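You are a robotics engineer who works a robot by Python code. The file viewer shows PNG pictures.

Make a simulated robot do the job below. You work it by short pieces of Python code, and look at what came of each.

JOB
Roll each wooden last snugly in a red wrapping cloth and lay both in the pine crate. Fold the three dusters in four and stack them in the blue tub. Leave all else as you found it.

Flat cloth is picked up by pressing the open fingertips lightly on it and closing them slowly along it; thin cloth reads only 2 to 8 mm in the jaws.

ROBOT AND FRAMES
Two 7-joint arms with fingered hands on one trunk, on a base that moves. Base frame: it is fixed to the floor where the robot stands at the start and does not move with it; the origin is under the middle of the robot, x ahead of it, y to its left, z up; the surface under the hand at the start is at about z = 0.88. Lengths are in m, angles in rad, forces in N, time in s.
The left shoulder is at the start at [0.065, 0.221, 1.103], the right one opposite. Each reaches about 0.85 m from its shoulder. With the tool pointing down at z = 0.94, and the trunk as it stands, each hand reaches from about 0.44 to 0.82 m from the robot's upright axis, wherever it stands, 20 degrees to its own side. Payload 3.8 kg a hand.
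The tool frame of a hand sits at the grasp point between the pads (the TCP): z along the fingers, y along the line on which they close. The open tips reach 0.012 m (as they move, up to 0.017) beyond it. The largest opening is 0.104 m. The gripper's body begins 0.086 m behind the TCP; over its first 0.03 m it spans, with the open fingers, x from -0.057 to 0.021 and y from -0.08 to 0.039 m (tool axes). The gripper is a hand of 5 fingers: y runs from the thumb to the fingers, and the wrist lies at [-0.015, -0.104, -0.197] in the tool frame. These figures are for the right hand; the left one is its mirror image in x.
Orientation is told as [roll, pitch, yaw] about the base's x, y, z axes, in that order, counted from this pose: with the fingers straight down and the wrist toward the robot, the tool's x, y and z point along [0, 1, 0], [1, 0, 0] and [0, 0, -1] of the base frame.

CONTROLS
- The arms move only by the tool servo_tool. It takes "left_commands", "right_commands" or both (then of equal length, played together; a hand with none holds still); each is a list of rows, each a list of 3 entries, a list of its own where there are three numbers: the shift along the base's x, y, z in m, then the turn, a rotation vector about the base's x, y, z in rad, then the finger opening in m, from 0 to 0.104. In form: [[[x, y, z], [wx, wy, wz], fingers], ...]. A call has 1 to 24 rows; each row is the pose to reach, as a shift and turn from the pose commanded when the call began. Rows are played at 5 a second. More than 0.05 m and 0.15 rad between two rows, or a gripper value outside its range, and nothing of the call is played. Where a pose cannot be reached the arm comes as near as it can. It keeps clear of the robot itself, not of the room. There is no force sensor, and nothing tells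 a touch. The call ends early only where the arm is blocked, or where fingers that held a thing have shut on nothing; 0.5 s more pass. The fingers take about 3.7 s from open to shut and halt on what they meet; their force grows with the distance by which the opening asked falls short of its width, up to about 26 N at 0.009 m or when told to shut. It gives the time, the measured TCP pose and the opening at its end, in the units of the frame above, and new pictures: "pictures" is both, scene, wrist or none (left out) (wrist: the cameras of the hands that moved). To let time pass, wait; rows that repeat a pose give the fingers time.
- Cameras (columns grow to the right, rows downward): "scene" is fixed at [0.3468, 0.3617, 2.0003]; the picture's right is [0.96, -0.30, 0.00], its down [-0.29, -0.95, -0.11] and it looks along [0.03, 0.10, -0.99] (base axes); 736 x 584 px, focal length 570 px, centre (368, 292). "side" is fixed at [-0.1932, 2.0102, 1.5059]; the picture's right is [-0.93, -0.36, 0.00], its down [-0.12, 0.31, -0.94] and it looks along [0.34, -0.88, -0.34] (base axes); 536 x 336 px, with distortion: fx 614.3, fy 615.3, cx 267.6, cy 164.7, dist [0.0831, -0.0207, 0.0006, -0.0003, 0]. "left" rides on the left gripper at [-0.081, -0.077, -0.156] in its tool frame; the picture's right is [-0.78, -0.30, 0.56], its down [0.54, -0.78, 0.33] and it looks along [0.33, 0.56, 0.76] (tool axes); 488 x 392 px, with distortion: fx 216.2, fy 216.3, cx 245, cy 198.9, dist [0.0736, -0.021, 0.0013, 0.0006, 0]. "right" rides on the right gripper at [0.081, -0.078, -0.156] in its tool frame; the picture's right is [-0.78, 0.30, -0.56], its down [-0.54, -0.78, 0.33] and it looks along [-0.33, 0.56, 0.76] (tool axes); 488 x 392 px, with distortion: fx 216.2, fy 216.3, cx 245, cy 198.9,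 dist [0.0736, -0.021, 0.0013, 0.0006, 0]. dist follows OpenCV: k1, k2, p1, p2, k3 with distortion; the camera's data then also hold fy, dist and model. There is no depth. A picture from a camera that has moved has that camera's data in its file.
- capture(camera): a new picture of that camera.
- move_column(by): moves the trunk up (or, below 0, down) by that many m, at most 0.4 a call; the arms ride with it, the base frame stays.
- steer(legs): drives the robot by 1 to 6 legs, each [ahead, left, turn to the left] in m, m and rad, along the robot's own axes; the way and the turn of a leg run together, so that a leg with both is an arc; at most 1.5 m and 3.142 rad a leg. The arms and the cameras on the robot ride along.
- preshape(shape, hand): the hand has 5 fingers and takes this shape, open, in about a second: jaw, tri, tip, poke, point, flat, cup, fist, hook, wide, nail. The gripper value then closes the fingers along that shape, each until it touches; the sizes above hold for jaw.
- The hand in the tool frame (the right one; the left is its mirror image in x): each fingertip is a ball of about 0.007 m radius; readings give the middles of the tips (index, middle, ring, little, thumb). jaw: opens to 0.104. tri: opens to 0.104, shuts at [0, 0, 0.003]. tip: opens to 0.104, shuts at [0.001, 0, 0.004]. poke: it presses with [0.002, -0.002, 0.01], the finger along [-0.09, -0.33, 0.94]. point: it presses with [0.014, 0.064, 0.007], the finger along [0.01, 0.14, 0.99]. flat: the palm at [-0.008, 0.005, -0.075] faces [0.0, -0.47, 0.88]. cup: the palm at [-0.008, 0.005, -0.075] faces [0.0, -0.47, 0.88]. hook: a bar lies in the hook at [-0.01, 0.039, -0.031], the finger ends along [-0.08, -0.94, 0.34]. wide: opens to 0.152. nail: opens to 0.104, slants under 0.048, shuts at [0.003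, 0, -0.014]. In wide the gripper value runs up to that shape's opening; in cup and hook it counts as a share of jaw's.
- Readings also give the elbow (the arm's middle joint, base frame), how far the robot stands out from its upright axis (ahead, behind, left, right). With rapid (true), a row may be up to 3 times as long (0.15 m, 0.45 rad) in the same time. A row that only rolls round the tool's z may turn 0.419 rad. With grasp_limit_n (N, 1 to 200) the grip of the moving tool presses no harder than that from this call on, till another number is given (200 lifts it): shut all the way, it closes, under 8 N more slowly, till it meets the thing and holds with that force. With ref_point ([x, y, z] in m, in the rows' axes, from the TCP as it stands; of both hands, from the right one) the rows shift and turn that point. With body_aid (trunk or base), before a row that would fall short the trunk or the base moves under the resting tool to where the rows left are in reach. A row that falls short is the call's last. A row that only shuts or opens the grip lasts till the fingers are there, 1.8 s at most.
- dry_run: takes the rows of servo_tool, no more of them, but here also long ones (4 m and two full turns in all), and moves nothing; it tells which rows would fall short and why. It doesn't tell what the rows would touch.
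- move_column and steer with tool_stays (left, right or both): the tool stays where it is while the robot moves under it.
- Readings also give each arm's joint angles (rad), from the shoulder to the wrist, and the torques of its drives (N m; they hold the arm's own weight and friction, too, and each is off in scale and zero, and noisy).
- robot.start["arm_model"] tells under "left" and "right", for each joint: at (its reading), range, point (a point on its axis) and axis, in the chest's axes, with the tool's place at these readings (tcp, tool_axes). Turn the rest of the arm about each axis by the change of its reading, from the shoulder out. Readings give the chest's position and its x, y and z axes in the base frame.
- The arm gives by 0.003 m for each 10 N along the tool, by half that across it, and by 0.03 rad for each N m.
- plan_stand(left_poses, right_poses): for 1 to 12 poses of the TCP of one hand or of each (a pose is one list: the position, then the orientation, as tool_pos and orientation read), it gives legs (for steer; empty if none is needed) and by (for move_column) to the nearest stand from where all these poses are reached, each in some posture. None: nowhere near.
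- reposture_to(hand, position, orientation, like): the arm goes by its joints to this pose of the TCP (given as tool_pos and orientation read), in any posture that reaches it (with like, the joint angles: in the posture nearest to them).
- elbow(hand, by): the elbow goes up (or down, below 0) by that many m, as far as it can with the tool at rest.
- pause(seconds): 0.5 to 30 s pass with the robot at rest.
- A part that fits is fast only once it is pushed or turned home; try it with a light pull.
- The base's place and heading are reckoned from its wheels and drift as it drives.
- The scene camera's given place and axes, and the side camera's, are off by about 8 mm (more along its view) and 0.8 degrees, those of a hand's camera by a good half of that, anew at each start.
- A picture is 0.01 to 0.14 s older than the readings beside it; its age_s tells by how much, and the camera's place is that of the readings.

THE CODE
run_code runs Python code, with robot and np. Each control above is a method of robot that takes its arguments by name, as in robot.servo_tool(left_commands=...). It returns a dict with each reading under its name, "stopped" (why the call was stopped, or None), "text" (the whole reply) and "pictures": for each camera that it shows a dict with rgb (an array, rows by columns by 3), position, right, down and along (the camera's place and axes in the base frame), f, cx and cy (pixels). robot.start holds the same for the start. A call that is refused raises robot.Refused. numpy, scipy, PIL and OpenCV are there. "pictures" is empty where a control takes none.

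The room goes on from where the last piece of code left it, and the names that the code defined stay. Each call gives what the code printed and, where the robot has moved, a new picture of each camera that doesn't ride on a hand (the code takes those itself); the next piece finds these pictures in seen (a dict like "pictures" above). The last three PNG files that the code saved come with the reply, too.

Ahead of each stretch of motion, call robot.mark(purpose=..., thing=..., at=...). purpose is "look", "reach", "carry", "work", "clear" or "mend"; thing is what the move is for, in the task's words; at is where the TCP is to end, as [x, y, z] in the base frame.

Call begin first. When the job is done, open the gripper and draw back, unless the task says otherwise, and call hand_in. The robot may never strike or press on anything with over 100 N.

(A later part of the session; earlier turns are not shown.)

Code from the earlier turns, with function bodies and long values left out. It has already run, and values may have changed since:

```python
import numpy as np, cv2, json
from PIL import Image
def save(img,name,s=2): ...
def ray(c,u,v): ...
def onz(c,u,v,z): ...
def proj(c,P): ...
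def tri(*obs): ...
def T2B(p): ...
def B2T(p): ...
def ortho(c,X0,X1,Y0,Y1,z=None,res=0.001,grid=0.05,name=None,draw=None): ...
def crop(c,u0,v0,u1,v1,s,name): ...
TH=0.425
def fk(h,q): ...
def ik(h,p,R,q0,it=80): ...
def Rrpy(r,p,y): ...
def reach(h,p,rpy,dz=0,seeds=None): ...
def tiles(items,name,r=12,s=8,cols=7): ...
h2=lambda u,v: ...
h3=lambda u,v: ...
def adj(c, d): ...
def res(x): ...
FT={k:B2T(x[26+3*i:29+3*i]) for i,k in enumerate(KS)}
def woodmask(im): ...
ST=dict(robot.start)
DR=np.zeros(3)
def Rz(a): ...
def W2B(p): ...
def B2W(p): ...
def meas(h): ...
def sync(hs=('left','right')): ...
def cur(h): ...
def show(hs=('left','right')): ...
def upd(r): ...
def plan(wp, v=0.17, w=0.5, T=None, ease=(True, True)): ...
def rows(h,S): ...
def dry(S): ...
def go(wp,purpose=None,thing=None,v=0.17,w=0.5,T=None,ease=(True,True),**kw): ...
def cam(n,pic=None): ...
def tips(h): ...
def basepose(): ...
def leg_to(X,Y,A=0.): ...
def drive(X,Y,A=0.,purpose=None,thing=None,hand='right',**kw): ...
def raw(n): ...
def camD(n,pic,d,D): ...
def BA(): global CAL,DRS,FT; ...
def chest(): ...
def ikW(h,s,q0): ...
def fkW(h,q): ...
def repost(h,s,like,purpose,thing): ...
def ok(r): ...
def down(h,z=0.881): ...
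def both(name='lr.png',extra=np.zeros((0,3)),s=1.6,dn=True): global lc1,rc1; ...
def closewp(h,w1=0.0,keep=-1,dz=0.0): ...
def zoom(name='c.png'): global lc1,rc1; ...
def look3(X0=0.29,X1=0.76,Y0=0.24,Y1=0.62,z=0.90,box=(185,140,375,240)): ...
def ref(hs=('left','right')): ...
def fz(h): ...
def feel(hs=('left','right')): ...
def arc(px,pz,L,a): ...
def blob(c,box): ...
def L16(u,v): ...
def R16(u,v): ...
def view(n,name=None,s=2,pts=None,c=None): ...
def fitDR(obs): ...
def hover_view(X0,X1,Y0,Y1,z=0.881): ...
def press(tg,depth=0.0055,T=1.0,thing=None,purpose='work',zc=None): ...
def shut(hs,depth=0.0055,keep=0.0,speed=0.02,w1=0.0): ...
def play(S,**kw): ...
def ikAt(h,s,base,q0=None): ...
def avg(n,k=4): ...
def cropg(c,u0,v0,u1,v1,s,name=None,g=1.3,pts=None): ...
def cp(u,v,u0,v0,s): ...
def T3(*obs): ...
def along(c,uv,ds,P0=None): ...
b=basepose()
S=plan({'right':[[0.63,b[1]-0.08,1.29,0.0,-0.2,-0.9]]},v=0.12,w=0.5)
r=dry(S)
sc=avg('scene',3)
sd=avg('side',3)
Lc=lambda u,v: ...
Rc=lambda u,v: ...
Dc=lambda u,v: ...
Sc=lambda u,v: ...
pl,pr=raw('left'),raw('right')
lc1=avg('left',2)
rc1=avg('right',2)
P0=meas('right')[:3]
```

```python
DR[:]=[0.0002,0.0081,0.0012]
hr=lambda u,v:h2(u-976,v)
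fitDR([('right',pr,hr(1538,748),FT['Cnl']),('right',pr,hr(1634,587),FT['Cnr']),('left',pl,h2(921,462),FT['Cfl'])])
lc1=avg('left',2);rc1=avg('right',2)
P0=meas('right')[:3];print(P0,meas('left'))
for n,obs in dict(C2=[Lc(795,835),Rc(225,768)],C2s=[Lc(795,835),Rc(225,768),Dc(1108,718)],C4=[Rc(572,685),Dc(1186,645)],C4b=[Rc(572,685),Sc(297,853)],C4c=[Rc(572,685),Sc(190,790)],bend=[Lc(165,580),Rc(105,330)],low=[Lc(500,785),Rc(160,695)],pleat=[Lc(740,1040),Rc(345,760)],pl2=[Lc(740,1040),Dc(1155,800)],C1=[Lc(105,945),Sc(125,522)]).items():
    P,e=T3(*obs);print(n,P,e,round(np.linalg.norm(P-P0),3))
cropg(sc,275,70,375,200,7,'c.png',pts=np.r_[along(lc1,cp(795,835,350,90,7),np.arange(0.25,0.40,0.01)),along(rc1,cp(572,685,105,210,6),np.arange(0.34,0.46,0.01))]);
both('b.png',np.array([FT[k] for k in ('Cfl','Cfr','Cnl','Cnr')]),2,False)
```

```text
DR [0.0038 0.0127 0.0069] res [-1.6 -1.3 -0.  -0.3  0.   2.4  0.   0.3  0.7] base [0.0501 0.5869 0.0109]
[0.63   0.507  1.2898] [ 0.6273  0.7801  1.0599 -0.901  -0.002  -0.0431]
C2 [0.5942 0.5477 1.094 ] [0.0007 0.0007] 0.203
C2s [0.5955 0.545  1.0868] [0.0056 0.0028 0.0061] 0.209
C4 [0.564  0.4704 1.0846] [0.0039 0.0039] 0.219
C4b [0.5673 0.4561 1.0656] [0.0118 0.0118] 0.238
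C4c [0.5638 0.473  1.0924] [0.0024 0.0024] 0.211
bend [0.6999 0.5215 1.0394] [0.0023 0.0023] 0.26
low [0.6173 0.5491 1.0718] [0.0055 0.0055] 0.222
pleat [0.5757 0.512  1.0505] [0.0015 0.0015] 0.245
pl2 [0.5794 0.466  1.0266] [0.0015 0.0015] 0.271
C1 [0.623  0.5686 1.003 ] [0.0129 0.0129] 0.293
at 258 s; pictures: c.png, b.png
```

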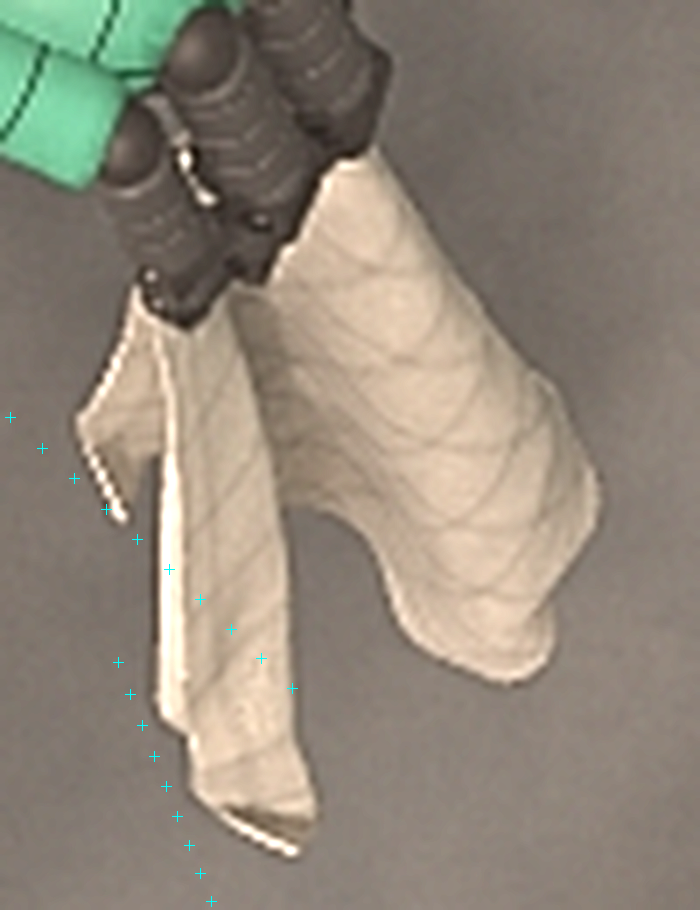

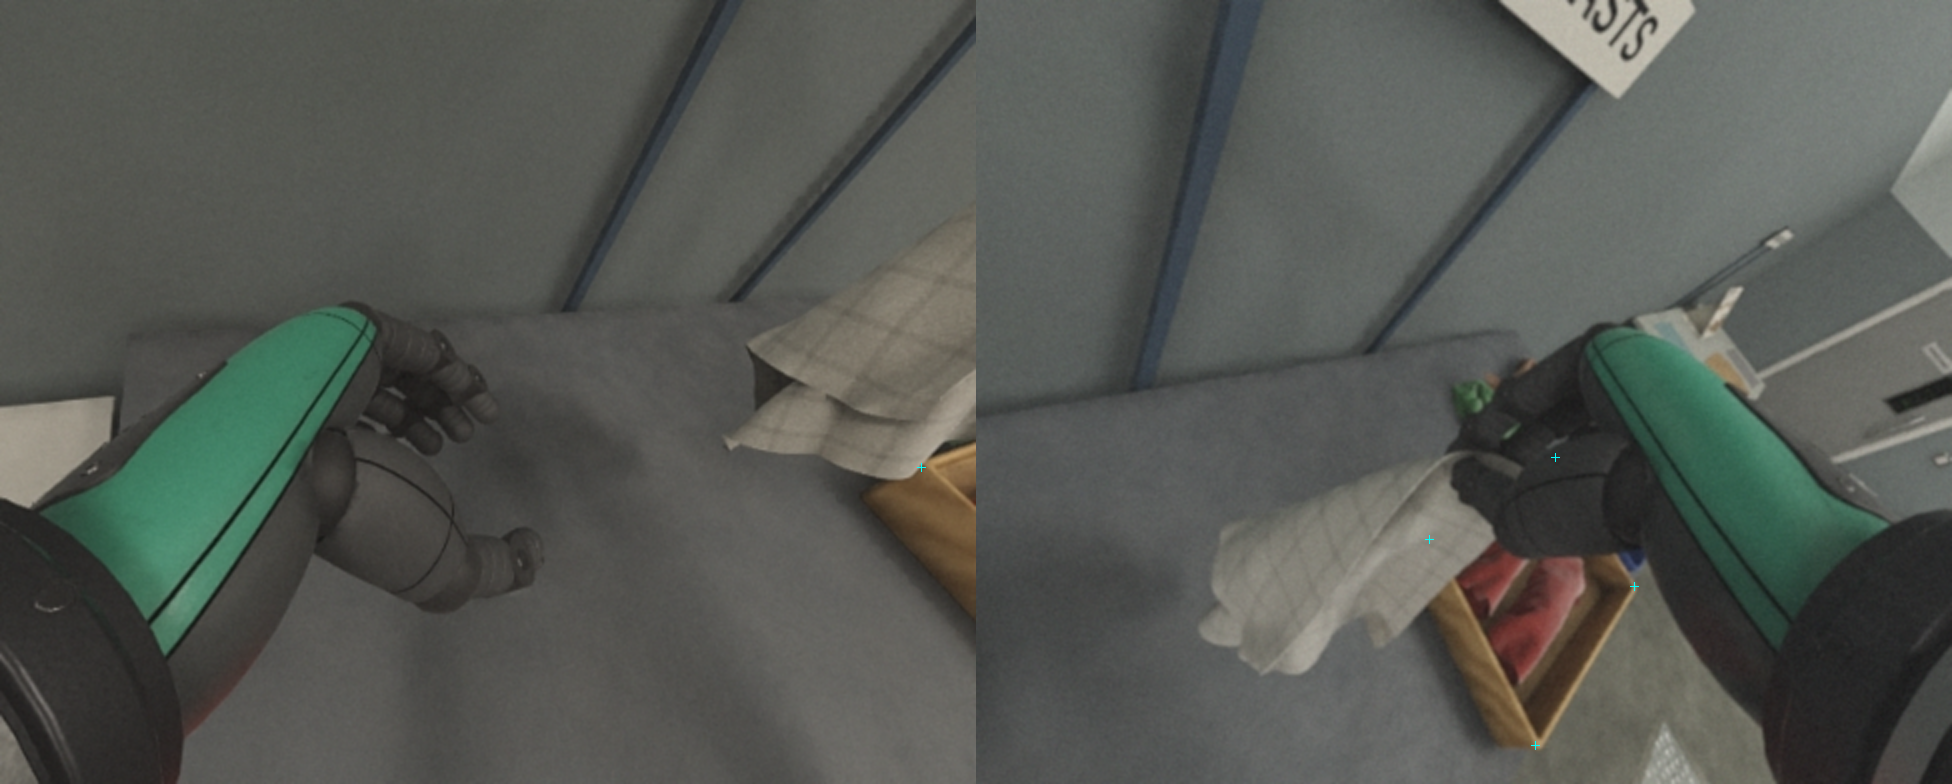

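```python
for rl,yw_ in((-1.2,1.2),(-1.0,1.1),(-1.2,0.9)):
    q=ST['left_joint angles']
    for f in np.linspace(0,1,6)[1:]:
        s=cur('left')[:6]*(1-f)+f*np.array([0.61,0.553,1.106,rl,0,yw_]);q,e=ikW('left',np.r_[W2B(s[:3]),s[3],s[4],s[5]+TH],q)
    print(np.round(q,2),e)
    r=dry(plan({'left':[[0.56,0.66,1.09,-1.1,0,0.6,0.04],[0.545,0.56,1.11,rl,0,yw_],[0.613,0.555,1.106]]},v=0.2))
```

```text
[-1.11 -0.36 -0.18  2.47  2.82 -0.33 -1.97] 0.2774554953450298
DRY 15 every row is in reach
left fingertips at the last pose, as now bent (base frame): [[0.342, 0.773, 1.111], [0.336, 0.773, 1.095], [0.326, 0.773, 1.08], [0.309, 0.774, 1.071], [0.342, 0.709, 1.105]]
[-1.11 -0.36 -1.14  2.47  0.97  1.05 -0.84] 0.07299315983739169
DRY 14 every row is in reach
left fingertips at the last pose, as now bent (base frame): [[0.346, 0.772, 1.109], [0.337, 0.773, 1.095], [0.324, 0.774, 1.083], [0.306, 0.777, 1.077], [0.339, 0.708, 1.105]]
[-1.11 -0.36 -0.22  2.47  2.82 -0.24 -1.85] 0.19991373511887472
DRY 12 every row is in reach
left fingertips at the last pose, as now bent (base frame): [[0.351, 0.77, 1.111], [0.345, 0.772, 1.095], [0.336, 0.775, 1.08], [0.32, 0.781, 1.071], [0.332, 0.709, 1.105]]
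at 258 s; pictures: scene, side
```

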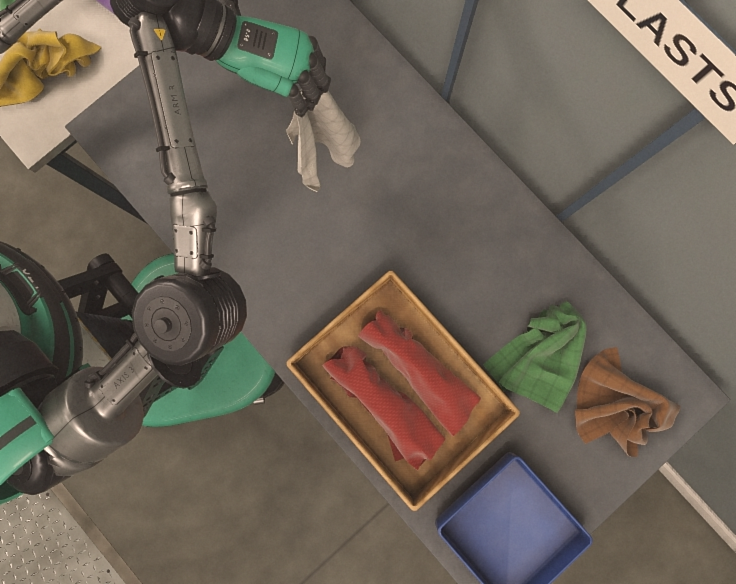

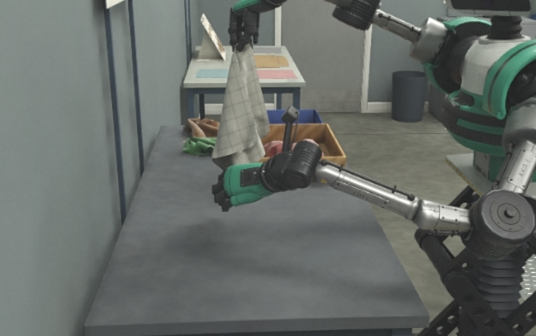

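```python
q=ST['left_joint angles']
for f in np.linspace(0,1,6)[1:]:
    s=cur('left')[:6]*(1-f)+f*np.array([0.545,0.56,1.108,-1.15,0,1.1]);q,e=ikW('left',s,q)
print(np.round(q,2),e)
if e<0.01:
    go({'left':[[0.555,0.67,1.09,-1.05,0,0.55,0.045],[0.548,0.562,1.108,-1.15,0,1.1,0.04]]},'reach','white duster',v=0.15)
show();print(tips('left'))
both('b.png',s=2,dn=False);cropg(cam('side'),120,0,380,260,4,'c.png',g=1.0);
```

```text
[ 0.45 -0.   -0.91  2.04 -0.76 -1.61  2.16] 2.8159301521471036e-05
t 260.9 stopped None base [-0.1908, 0.5436, 0.429] chest [-0.2055, 0.5419, 1.2522]
left [ 0.5477  0.5583  1.1087 -1.143  -0.001   1.0969] cmd [ 0.548  0.562  1.108 -1.15   0.     1.1    0.04 ] w 0.0405 
   q [0.494, 0.019, -0.929, 2.033, -0.726, -1.641, 2.185] tau [9.99, -4.22, 2.87, 5.74, -0.83, 0.77, -0.02] elb [0.215  0.7963 0.9941]
right [ 0.6304  0.5072  1.2903  0.     -0.202  -0.8911] cmd [ 0.6307  0.5108  1.29    0.     -0.2    -0.8942  0.    ] w 0.0 
   q [2.032, 0.178, -1.529, 1.154, 1.016, -2.011, 1.606] tau [18.18, 1.8, 5.01, -0.9, -0.91, 0.15, -0.05] elb [0.3456 0.3512 1.369 ]
[[0.5657 0.5795 1.1124]
 [0.5594 0.5829 1.0968]
 [0.5511 0.5876 1.0826]
 [0.5354 0.5983 1.0749]
 [0.538  0.5321 1.1078]]
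at 261 s; pictures: scene, side, b.png, c.png
```

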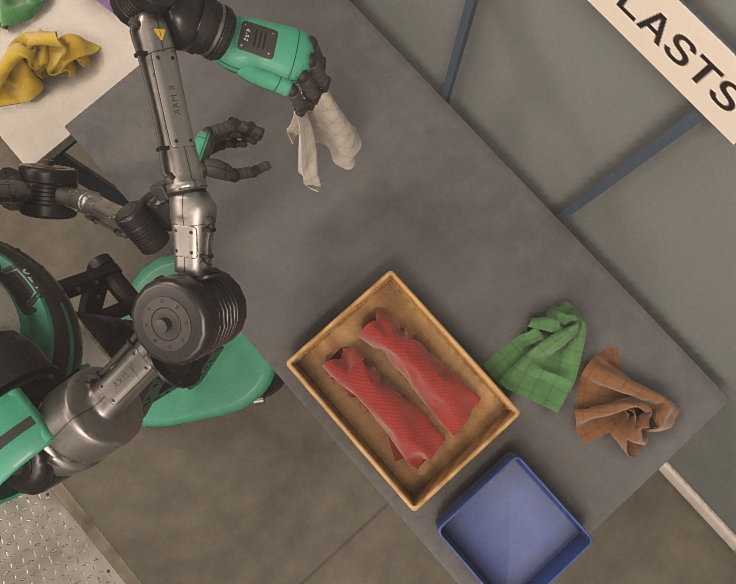

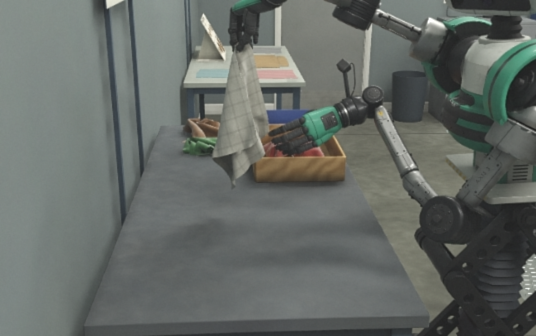

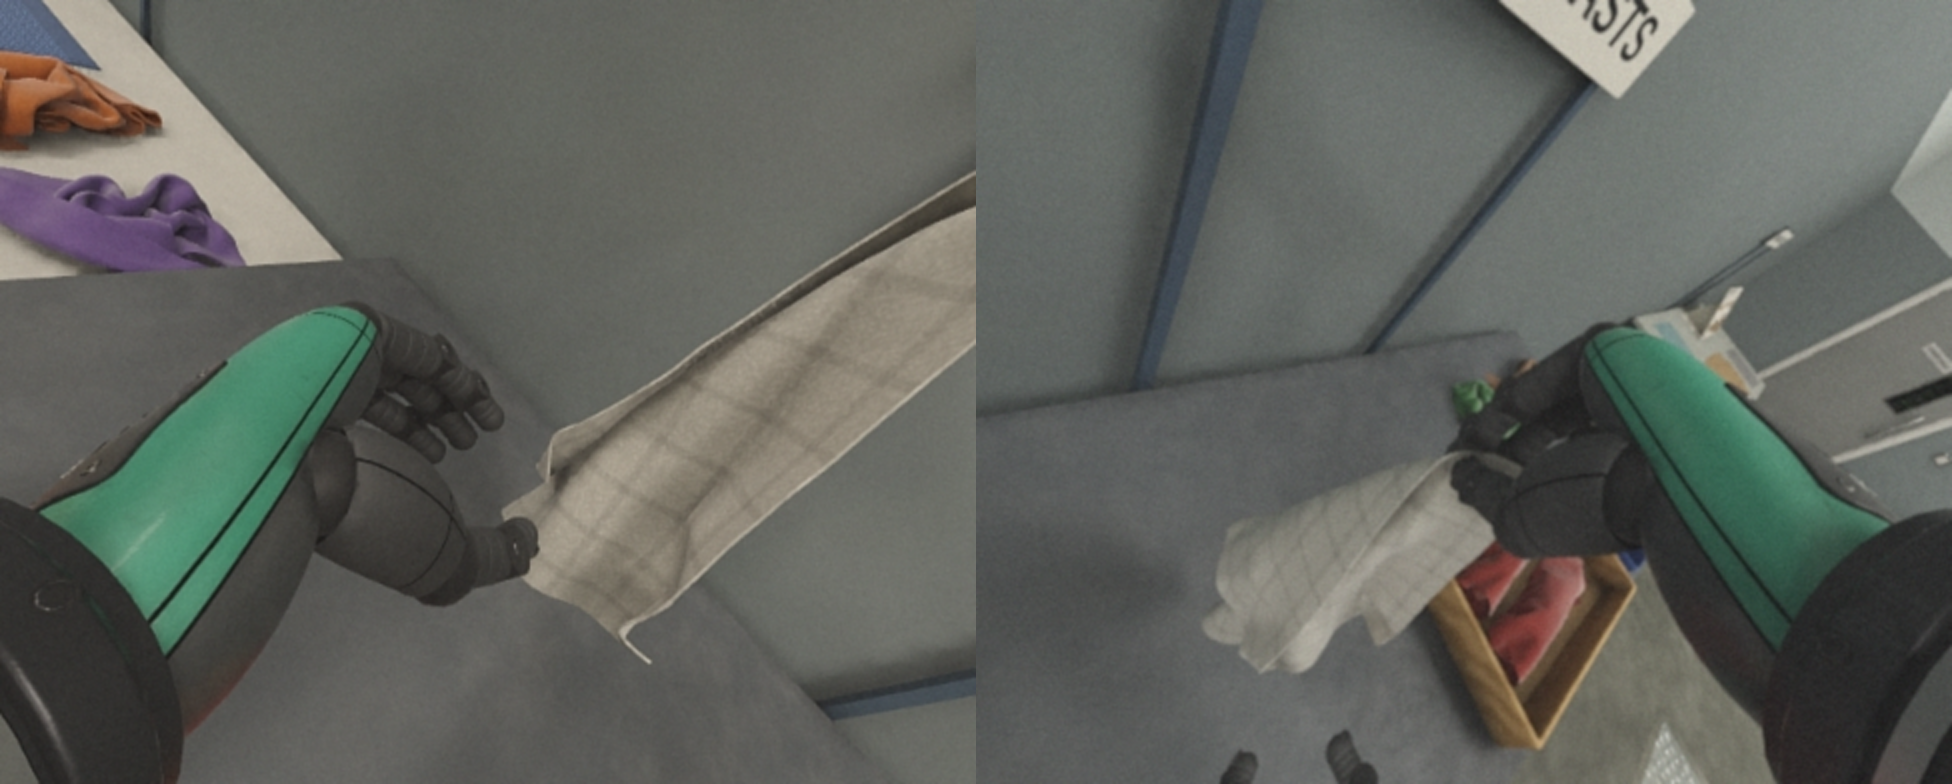

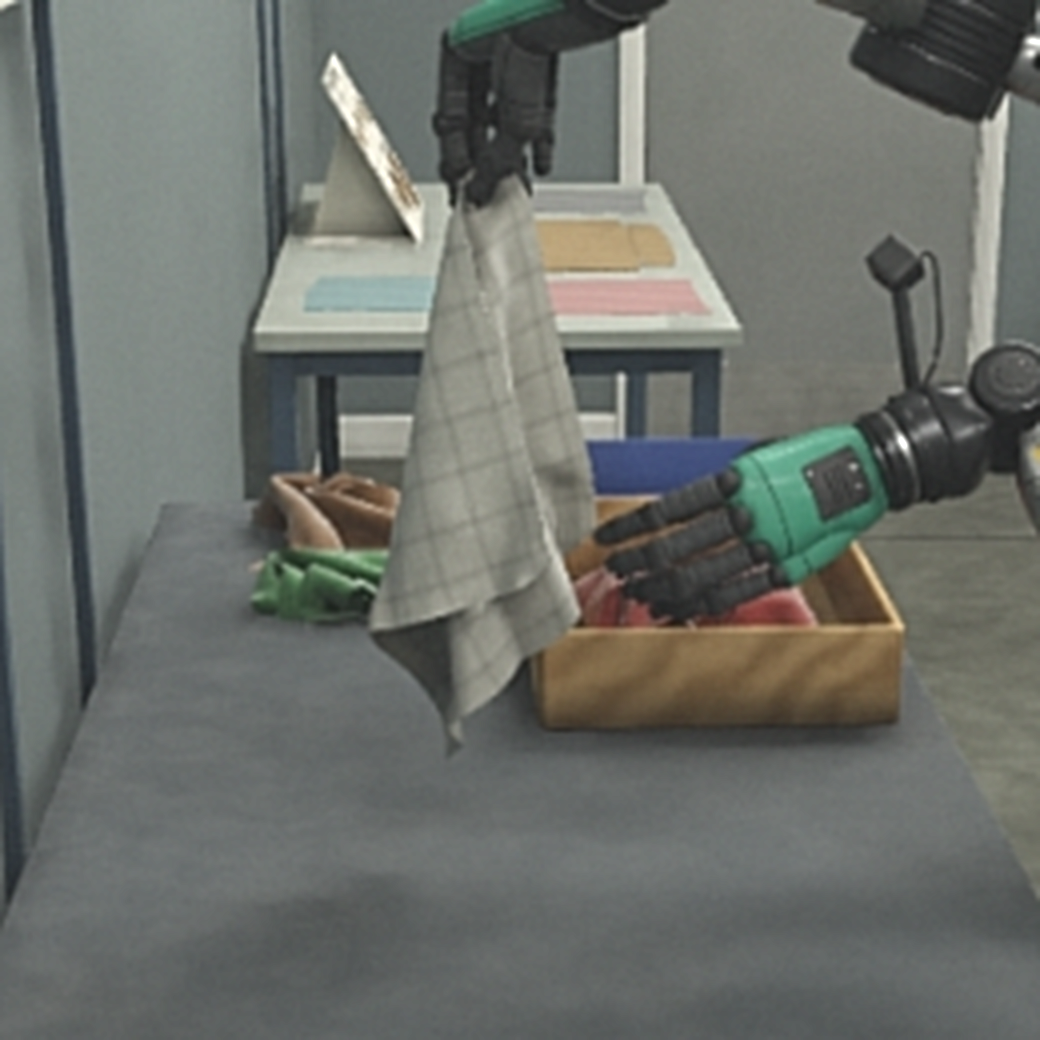

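```python
sync();lc1=avg('left',2);rc1=avg('right',2)
tp=tips('left')
cropg(rc1,105,270,245,392,8,'b.png',pts=tp);cropg(lc1,220,150,380,310,7,'a.png',pts=tp);
P,e=T3((lc1,h2(549,475)),(rc1,hr(1266,673)));print(P,e)
```

```text
[0.5931 0.5431 1.0942] [0.0014 0.0014]
at 261 s; pictures: b.png, a.png
```

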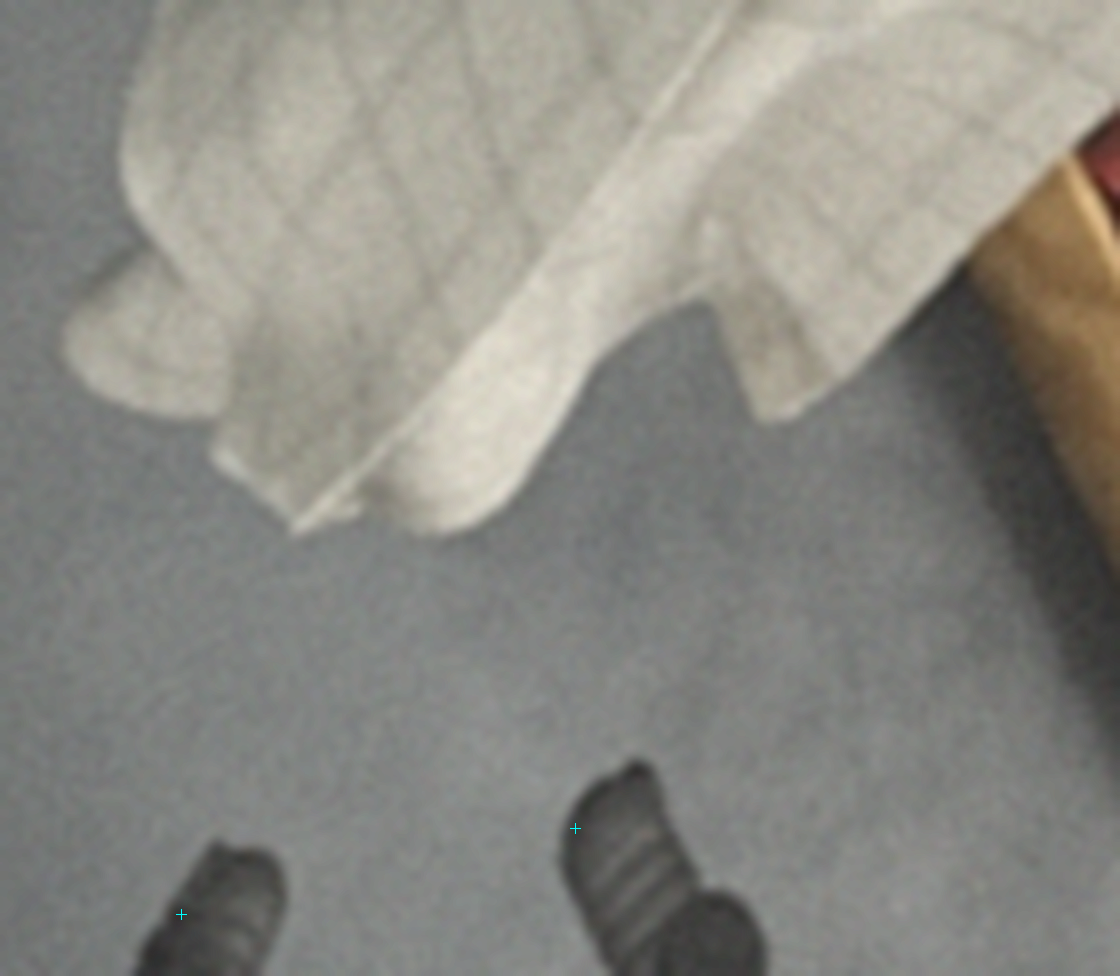

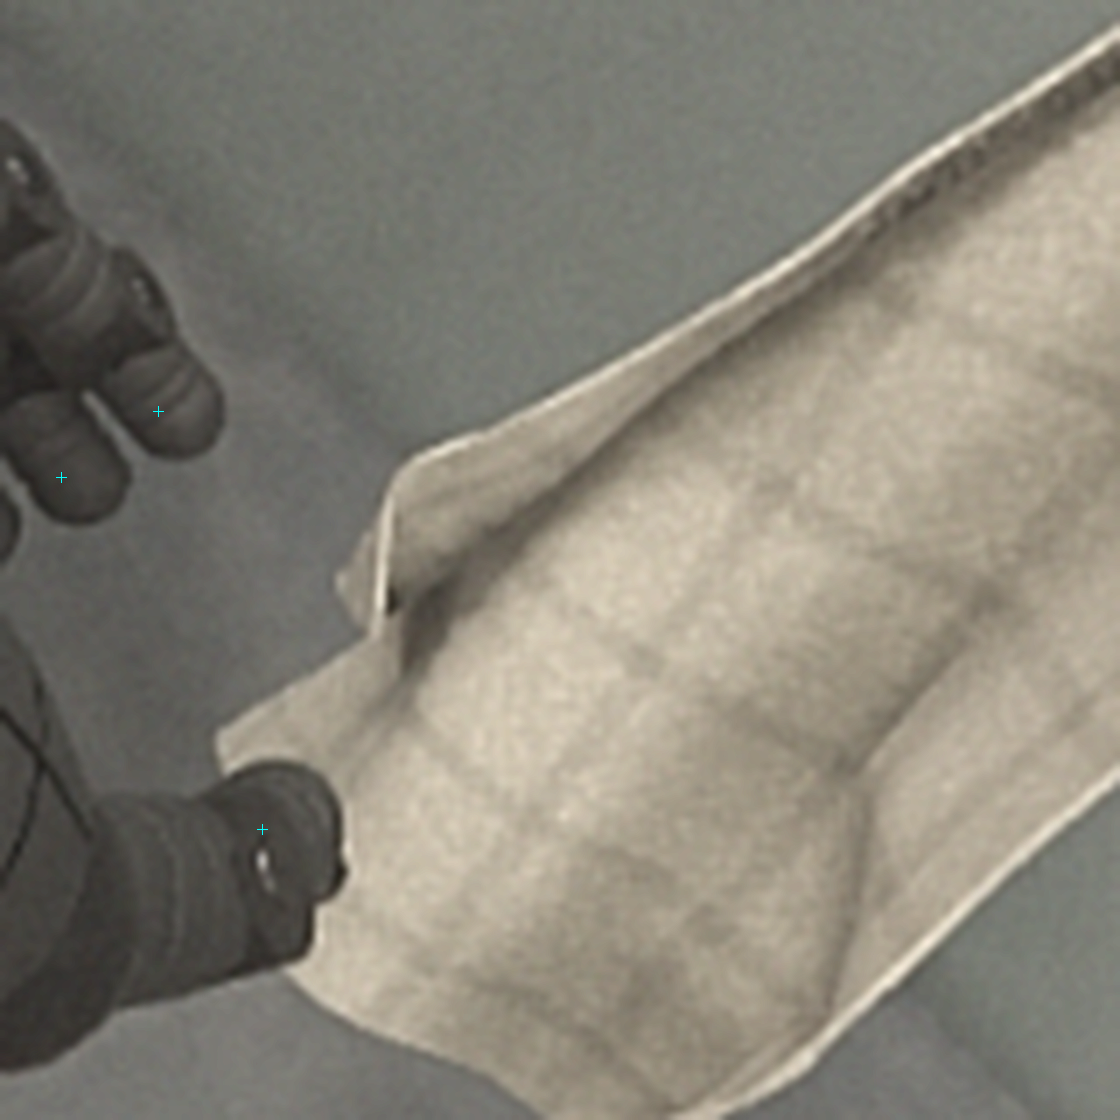

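```python
Lc=lambda u,v:(lc1,cp(u-12,v+4,220,150,7));Rc=lambda u,v:(rc1,cp(u-45,v+18,105,270,8))
for n,obs in dict(C2=[Lc(410,462),Rc(295,530)],low=[Lc(382,625),Rc(215,455)]).items(): print(n,T3(*obs))
def E3(c1,uv1,c2,poly):
    # point on ray of c1 whose projection lies on polyline in c2
    A=along(c1,uv1,np.arange(0.1,0.45,0.001));U=proj(c2,T2B(A));poly=np.array(poly)
    Q=np.concatenate([np.linspace(poly[i],poly[i+1],60) for i in range(len(poly)-1)])
    d=np.linalg.norm(U[:,None]-Q[None],axis=2).min(1);i=d.argmin();return A[i].round(4),round(d[i],2)
edge=[Rc(*p)[1] for p in((295,530),(400,435),(540,265),(740,10))]
for p in((480,435),(600,375),(750,285)): print('edge',E3(lc1,Lc(*p)[1],rc1,edge))
pl_=[Rc(*p)[1] for p in((450,530),(520,480),(600,360),(690,200),(850,60))]
for p in((480,760),(600,600),(750,450)): print('pleat',E3(lc1,Lc(*p)[1],rc1,pl_))
```

```text
C2 (array([0.599 , 0.5569, 1.1101]), array([0.0011, 0.0011]))
low (array([0.6134, 0.5478, 1.0706]), array([0.006, 0.006]))
edge (array([0.6011, 0.5517, 1.1212]), np.float64(0.15))
edge (array([0.6054, 0.5466, 1.139 ]), np.float64(0.29))
edge (array([0.6105, 0.5422, 1.1604]), np.float64(0.13))
pleat (array([0.5855, 0.5192, 1.0949]), np.float64(0.3))
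pleat (array([0.5911, 0.5252, 1.1239]), np.float64(0.28))
pleat (array([0.5971, 0.5274, 1.1511]), np.float64(0.26))
at 261 s; pictures: none, as the robot has not moved
```

```python
go({'left':[[0.585,0.566,1.114],[0.621,0.565,1.113]]},'reach','white duster',v=0.07)
lc1=cam('left');rc1=cam('right')
Image.fromarray(np.hstack([cropg(lc1,200,150,340,290,6),cropg(rc1,90,240,230,380,6)])).save('a.png');print(tips('left'))
cropg(cam('side'),200,80,320,200,7,'c.png',g=1.1);
```

```text
[[0.6388 0.5867 1.116 ]
 [0.6325 0.59   1.1005]
 [0.6242 0.5947 1.0863]
 [0.6084 0.6054 1.0786]
 [0.611  0.5392 1.1116]]
at 265 s; pictures: scene, side, a.png, c.png
```

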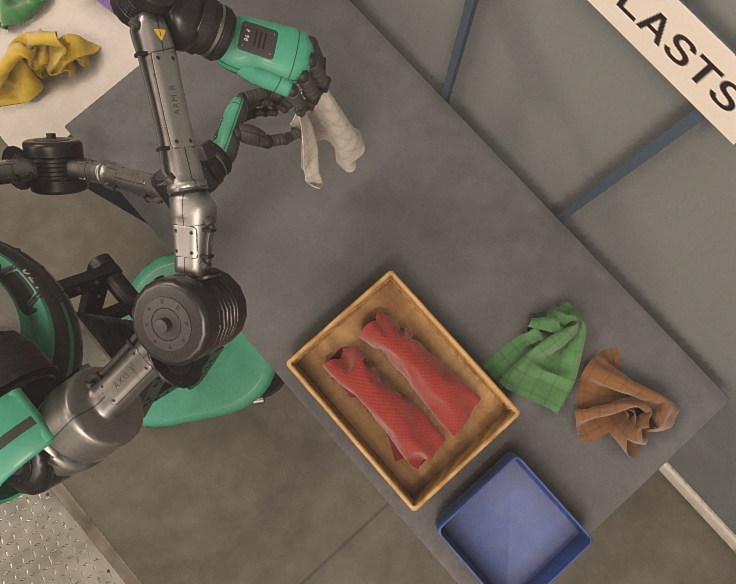

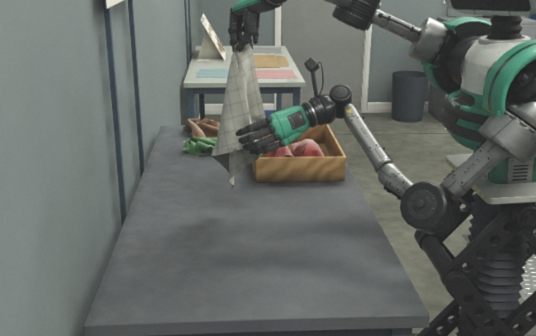

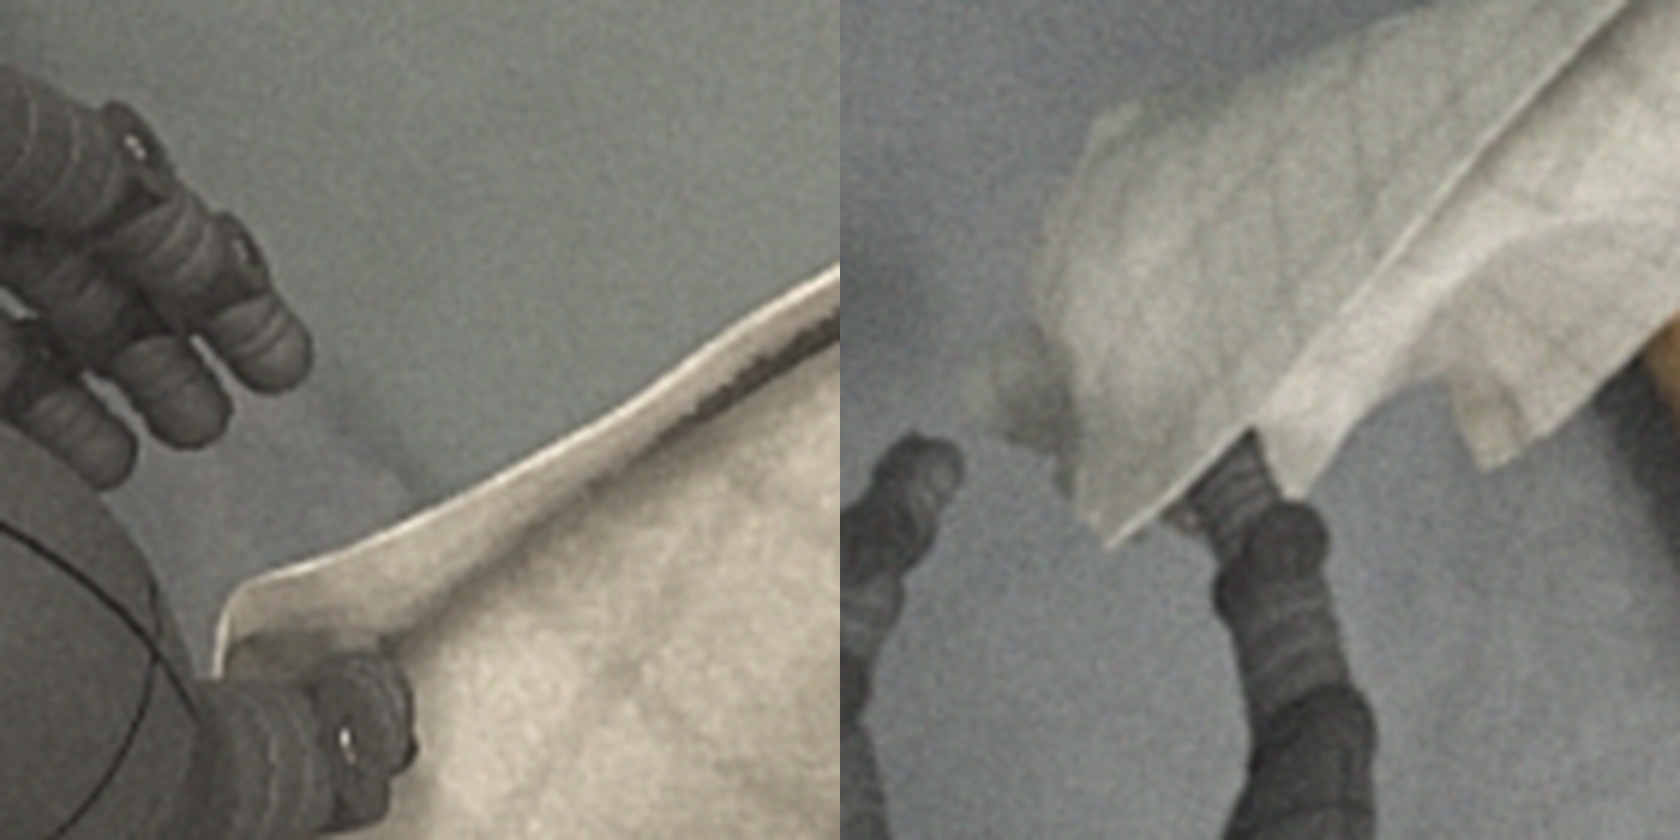

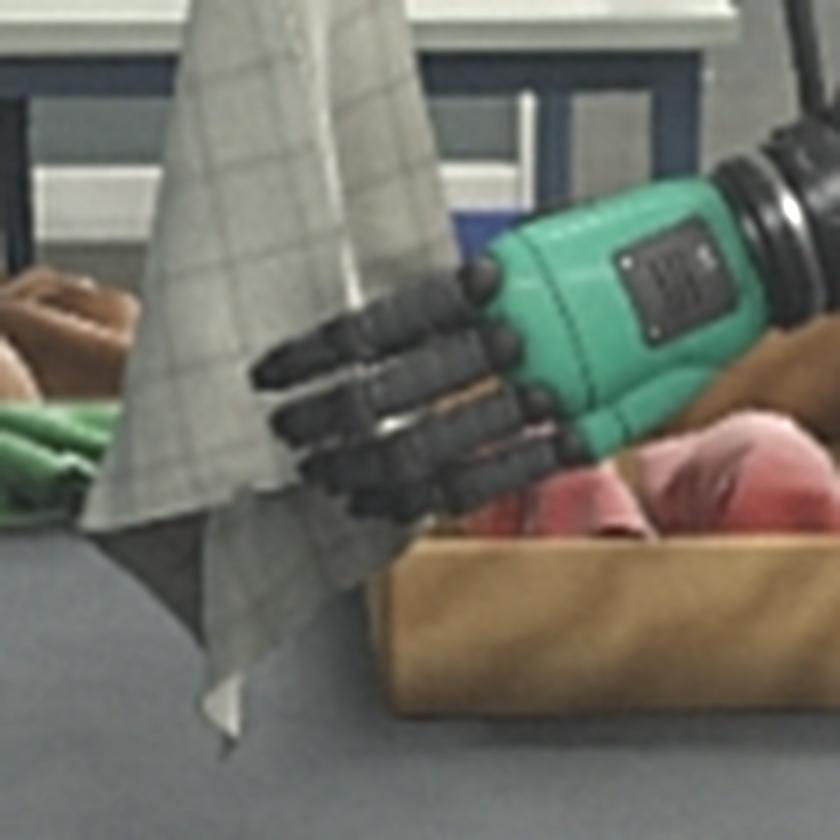

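```python
go({'left':[[0.618,0.556,1.111,None,None,None,0.0]]},'work','white duster',T=[1.6],grasp_limit_n=200)
print(ST['left_width'])
L0=cur('left');R0=cur('right');d0=np.linalg.norm(L0[:3]-R0[:3]);print(d0)
def spread(L0,R0,Lf,Rf,n=5,dmid=None):
    m0=(L0[:3]+R0[:3])/2;m1=(np.array(Lf[:3])+Rf[:3])/2;v0=L0[:3]-R0[:3];v1=np.array(Lf[:3])-Rf[:3]
    wp={'left':[],'right':[]}
    for f in np.linspace(0,1,n+1)[1:]:
        v=v0*(1-f)+v1*f;d=np.linalg.norm(v0)*(1-f)+np.linalg.norm(v1)*f-(dmid or 0)*np.sin(np.pi*f);v*=d/np.linalg.norm(v);m=m0*(1-f)+m1*f
        wp['left'].append(list(m+v/2)+list(L0[3:6]*(1-f)+np.array(Lf[3:6])*f));wp['right'].append(list(m-v/2)+list(R0[3:6]*(1-f)+np.array(Rf[3:6])*f))
    return wp
wp=spread(L0,R0,[0.52,0.657,1.145,-0.15,-0.15,-0.3],[0.52,0.473,1.145,0.15,-0.15,0.3],dmid=0.008)
S=plan(wp,v=0.12,w=0.5);r=dry(S)
lc1=cam('left');rc1=cam('right')
Image.fromarray(np.hstack([cropg(lc1,200,150,340,290,6),cropg(rc1,90,240,230,380,6)])).save('a.png')
```

```text
0.0
0.18623336754240064
DRY 18 every row is in reach
left fingertips at the last pose, as now bent (base frame): [[0.217, 0.793, 1.142], [0.211, 0.808, 1.14], [0.207, 0.827, 1.14], [0.205, 0.844, 1.15], [0.205, 0.797, 1.14]]
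right fingertips at the last pose, as now bent (base frame): [[0.288, 0.644, 1.142], [0.293, 0.624, 1.141], [0.305, 0.612, 1.141], [0.315, 0.599, 1.15], [0.284, 0.634, 1.146]]
at 269 s; pictures: scene, side, a.png
```

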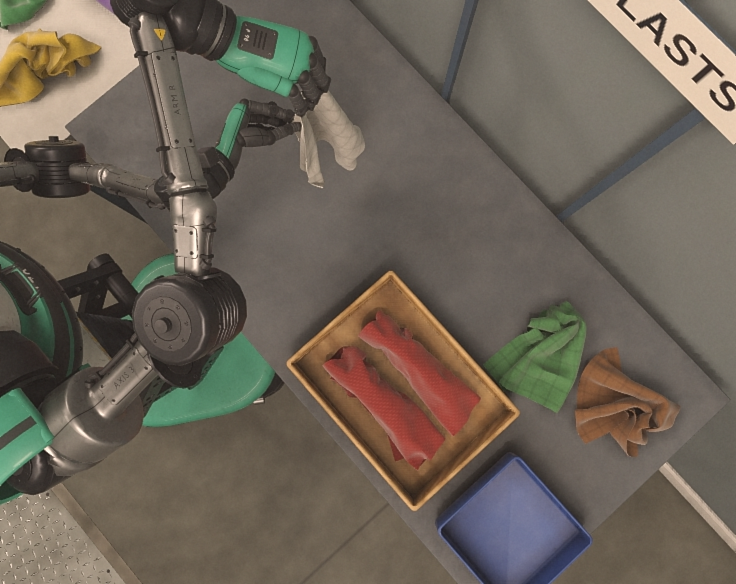

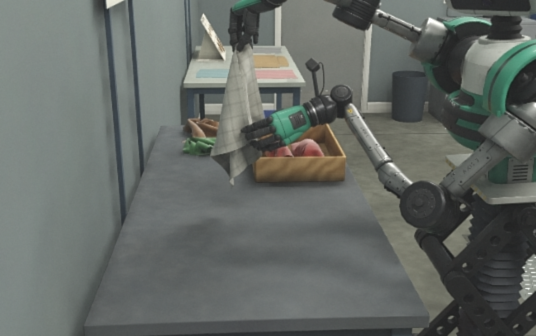

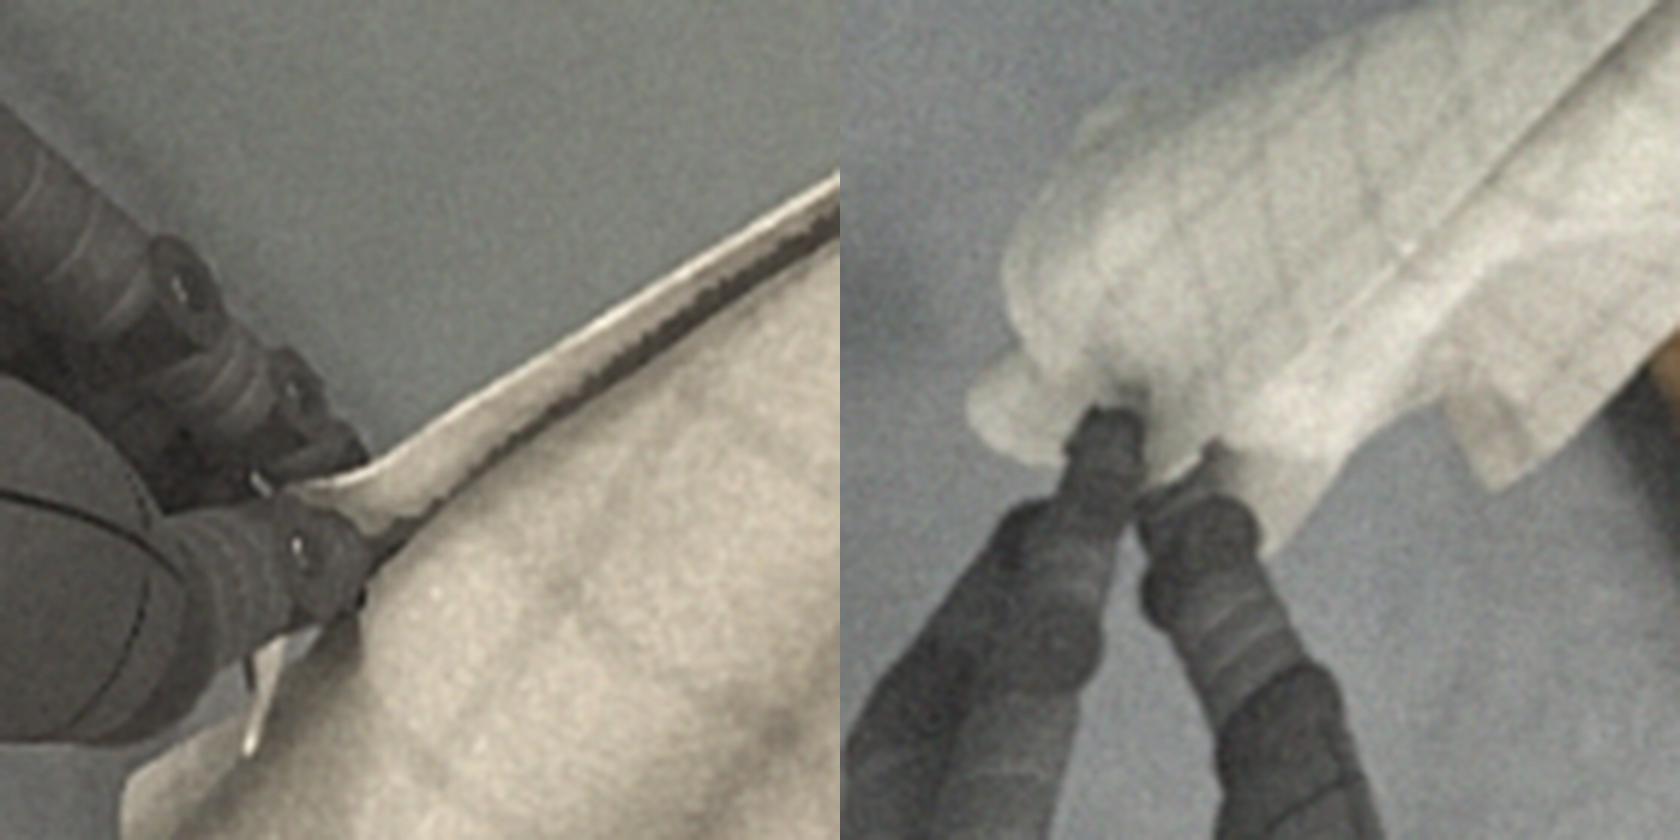

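```python
robot.mark(purpose='work',thing='white duster',at=W2B(S['left'][-1,:3]).tolist());play(S)
show();both('b.png',s=2,dn=False);cropg(cam('side'),160,20,420,280,4,'c.png',g=1.0);
```

```text
t 273.9 stopped None base [-0.1908, 0.5436, 0.429] chest [-0.2056, 0.5416, 1.252]
left [ 0.5206  0.6579  1.1447 -0.157  -0.152  -0.2941] cmd [ 0.52   0.657  1.145 -0.15  -0.15  -0.3    0.   ] w 0.0 
   q [1.0, 0.651, -0.677, 2.149, 0.866, -1.55, 0.777] tau [13.38, 1.54, 6.57, 1.77, -0.4, 0.82, 0.01] elb [0.2828 0.9776 1.128 ]
right [ 0.5197  0.4729  1.1451  0.152  -0.15    0.2939] cmd [ 0.52   0.473  1.145  0.15  -0.15   0.3    0.   ] w 0.0 
   q [1.794, 1.141, -1.532, 2.197, 1.239, -1.04, 0.937] tau [13.05, -1.12, 6.76, -0.71, -0.64, 0.92, -0.1] elb [0.2271 0.1191 1.2771]
at 276 s; pictures: scene, side, b.png, c.png
```

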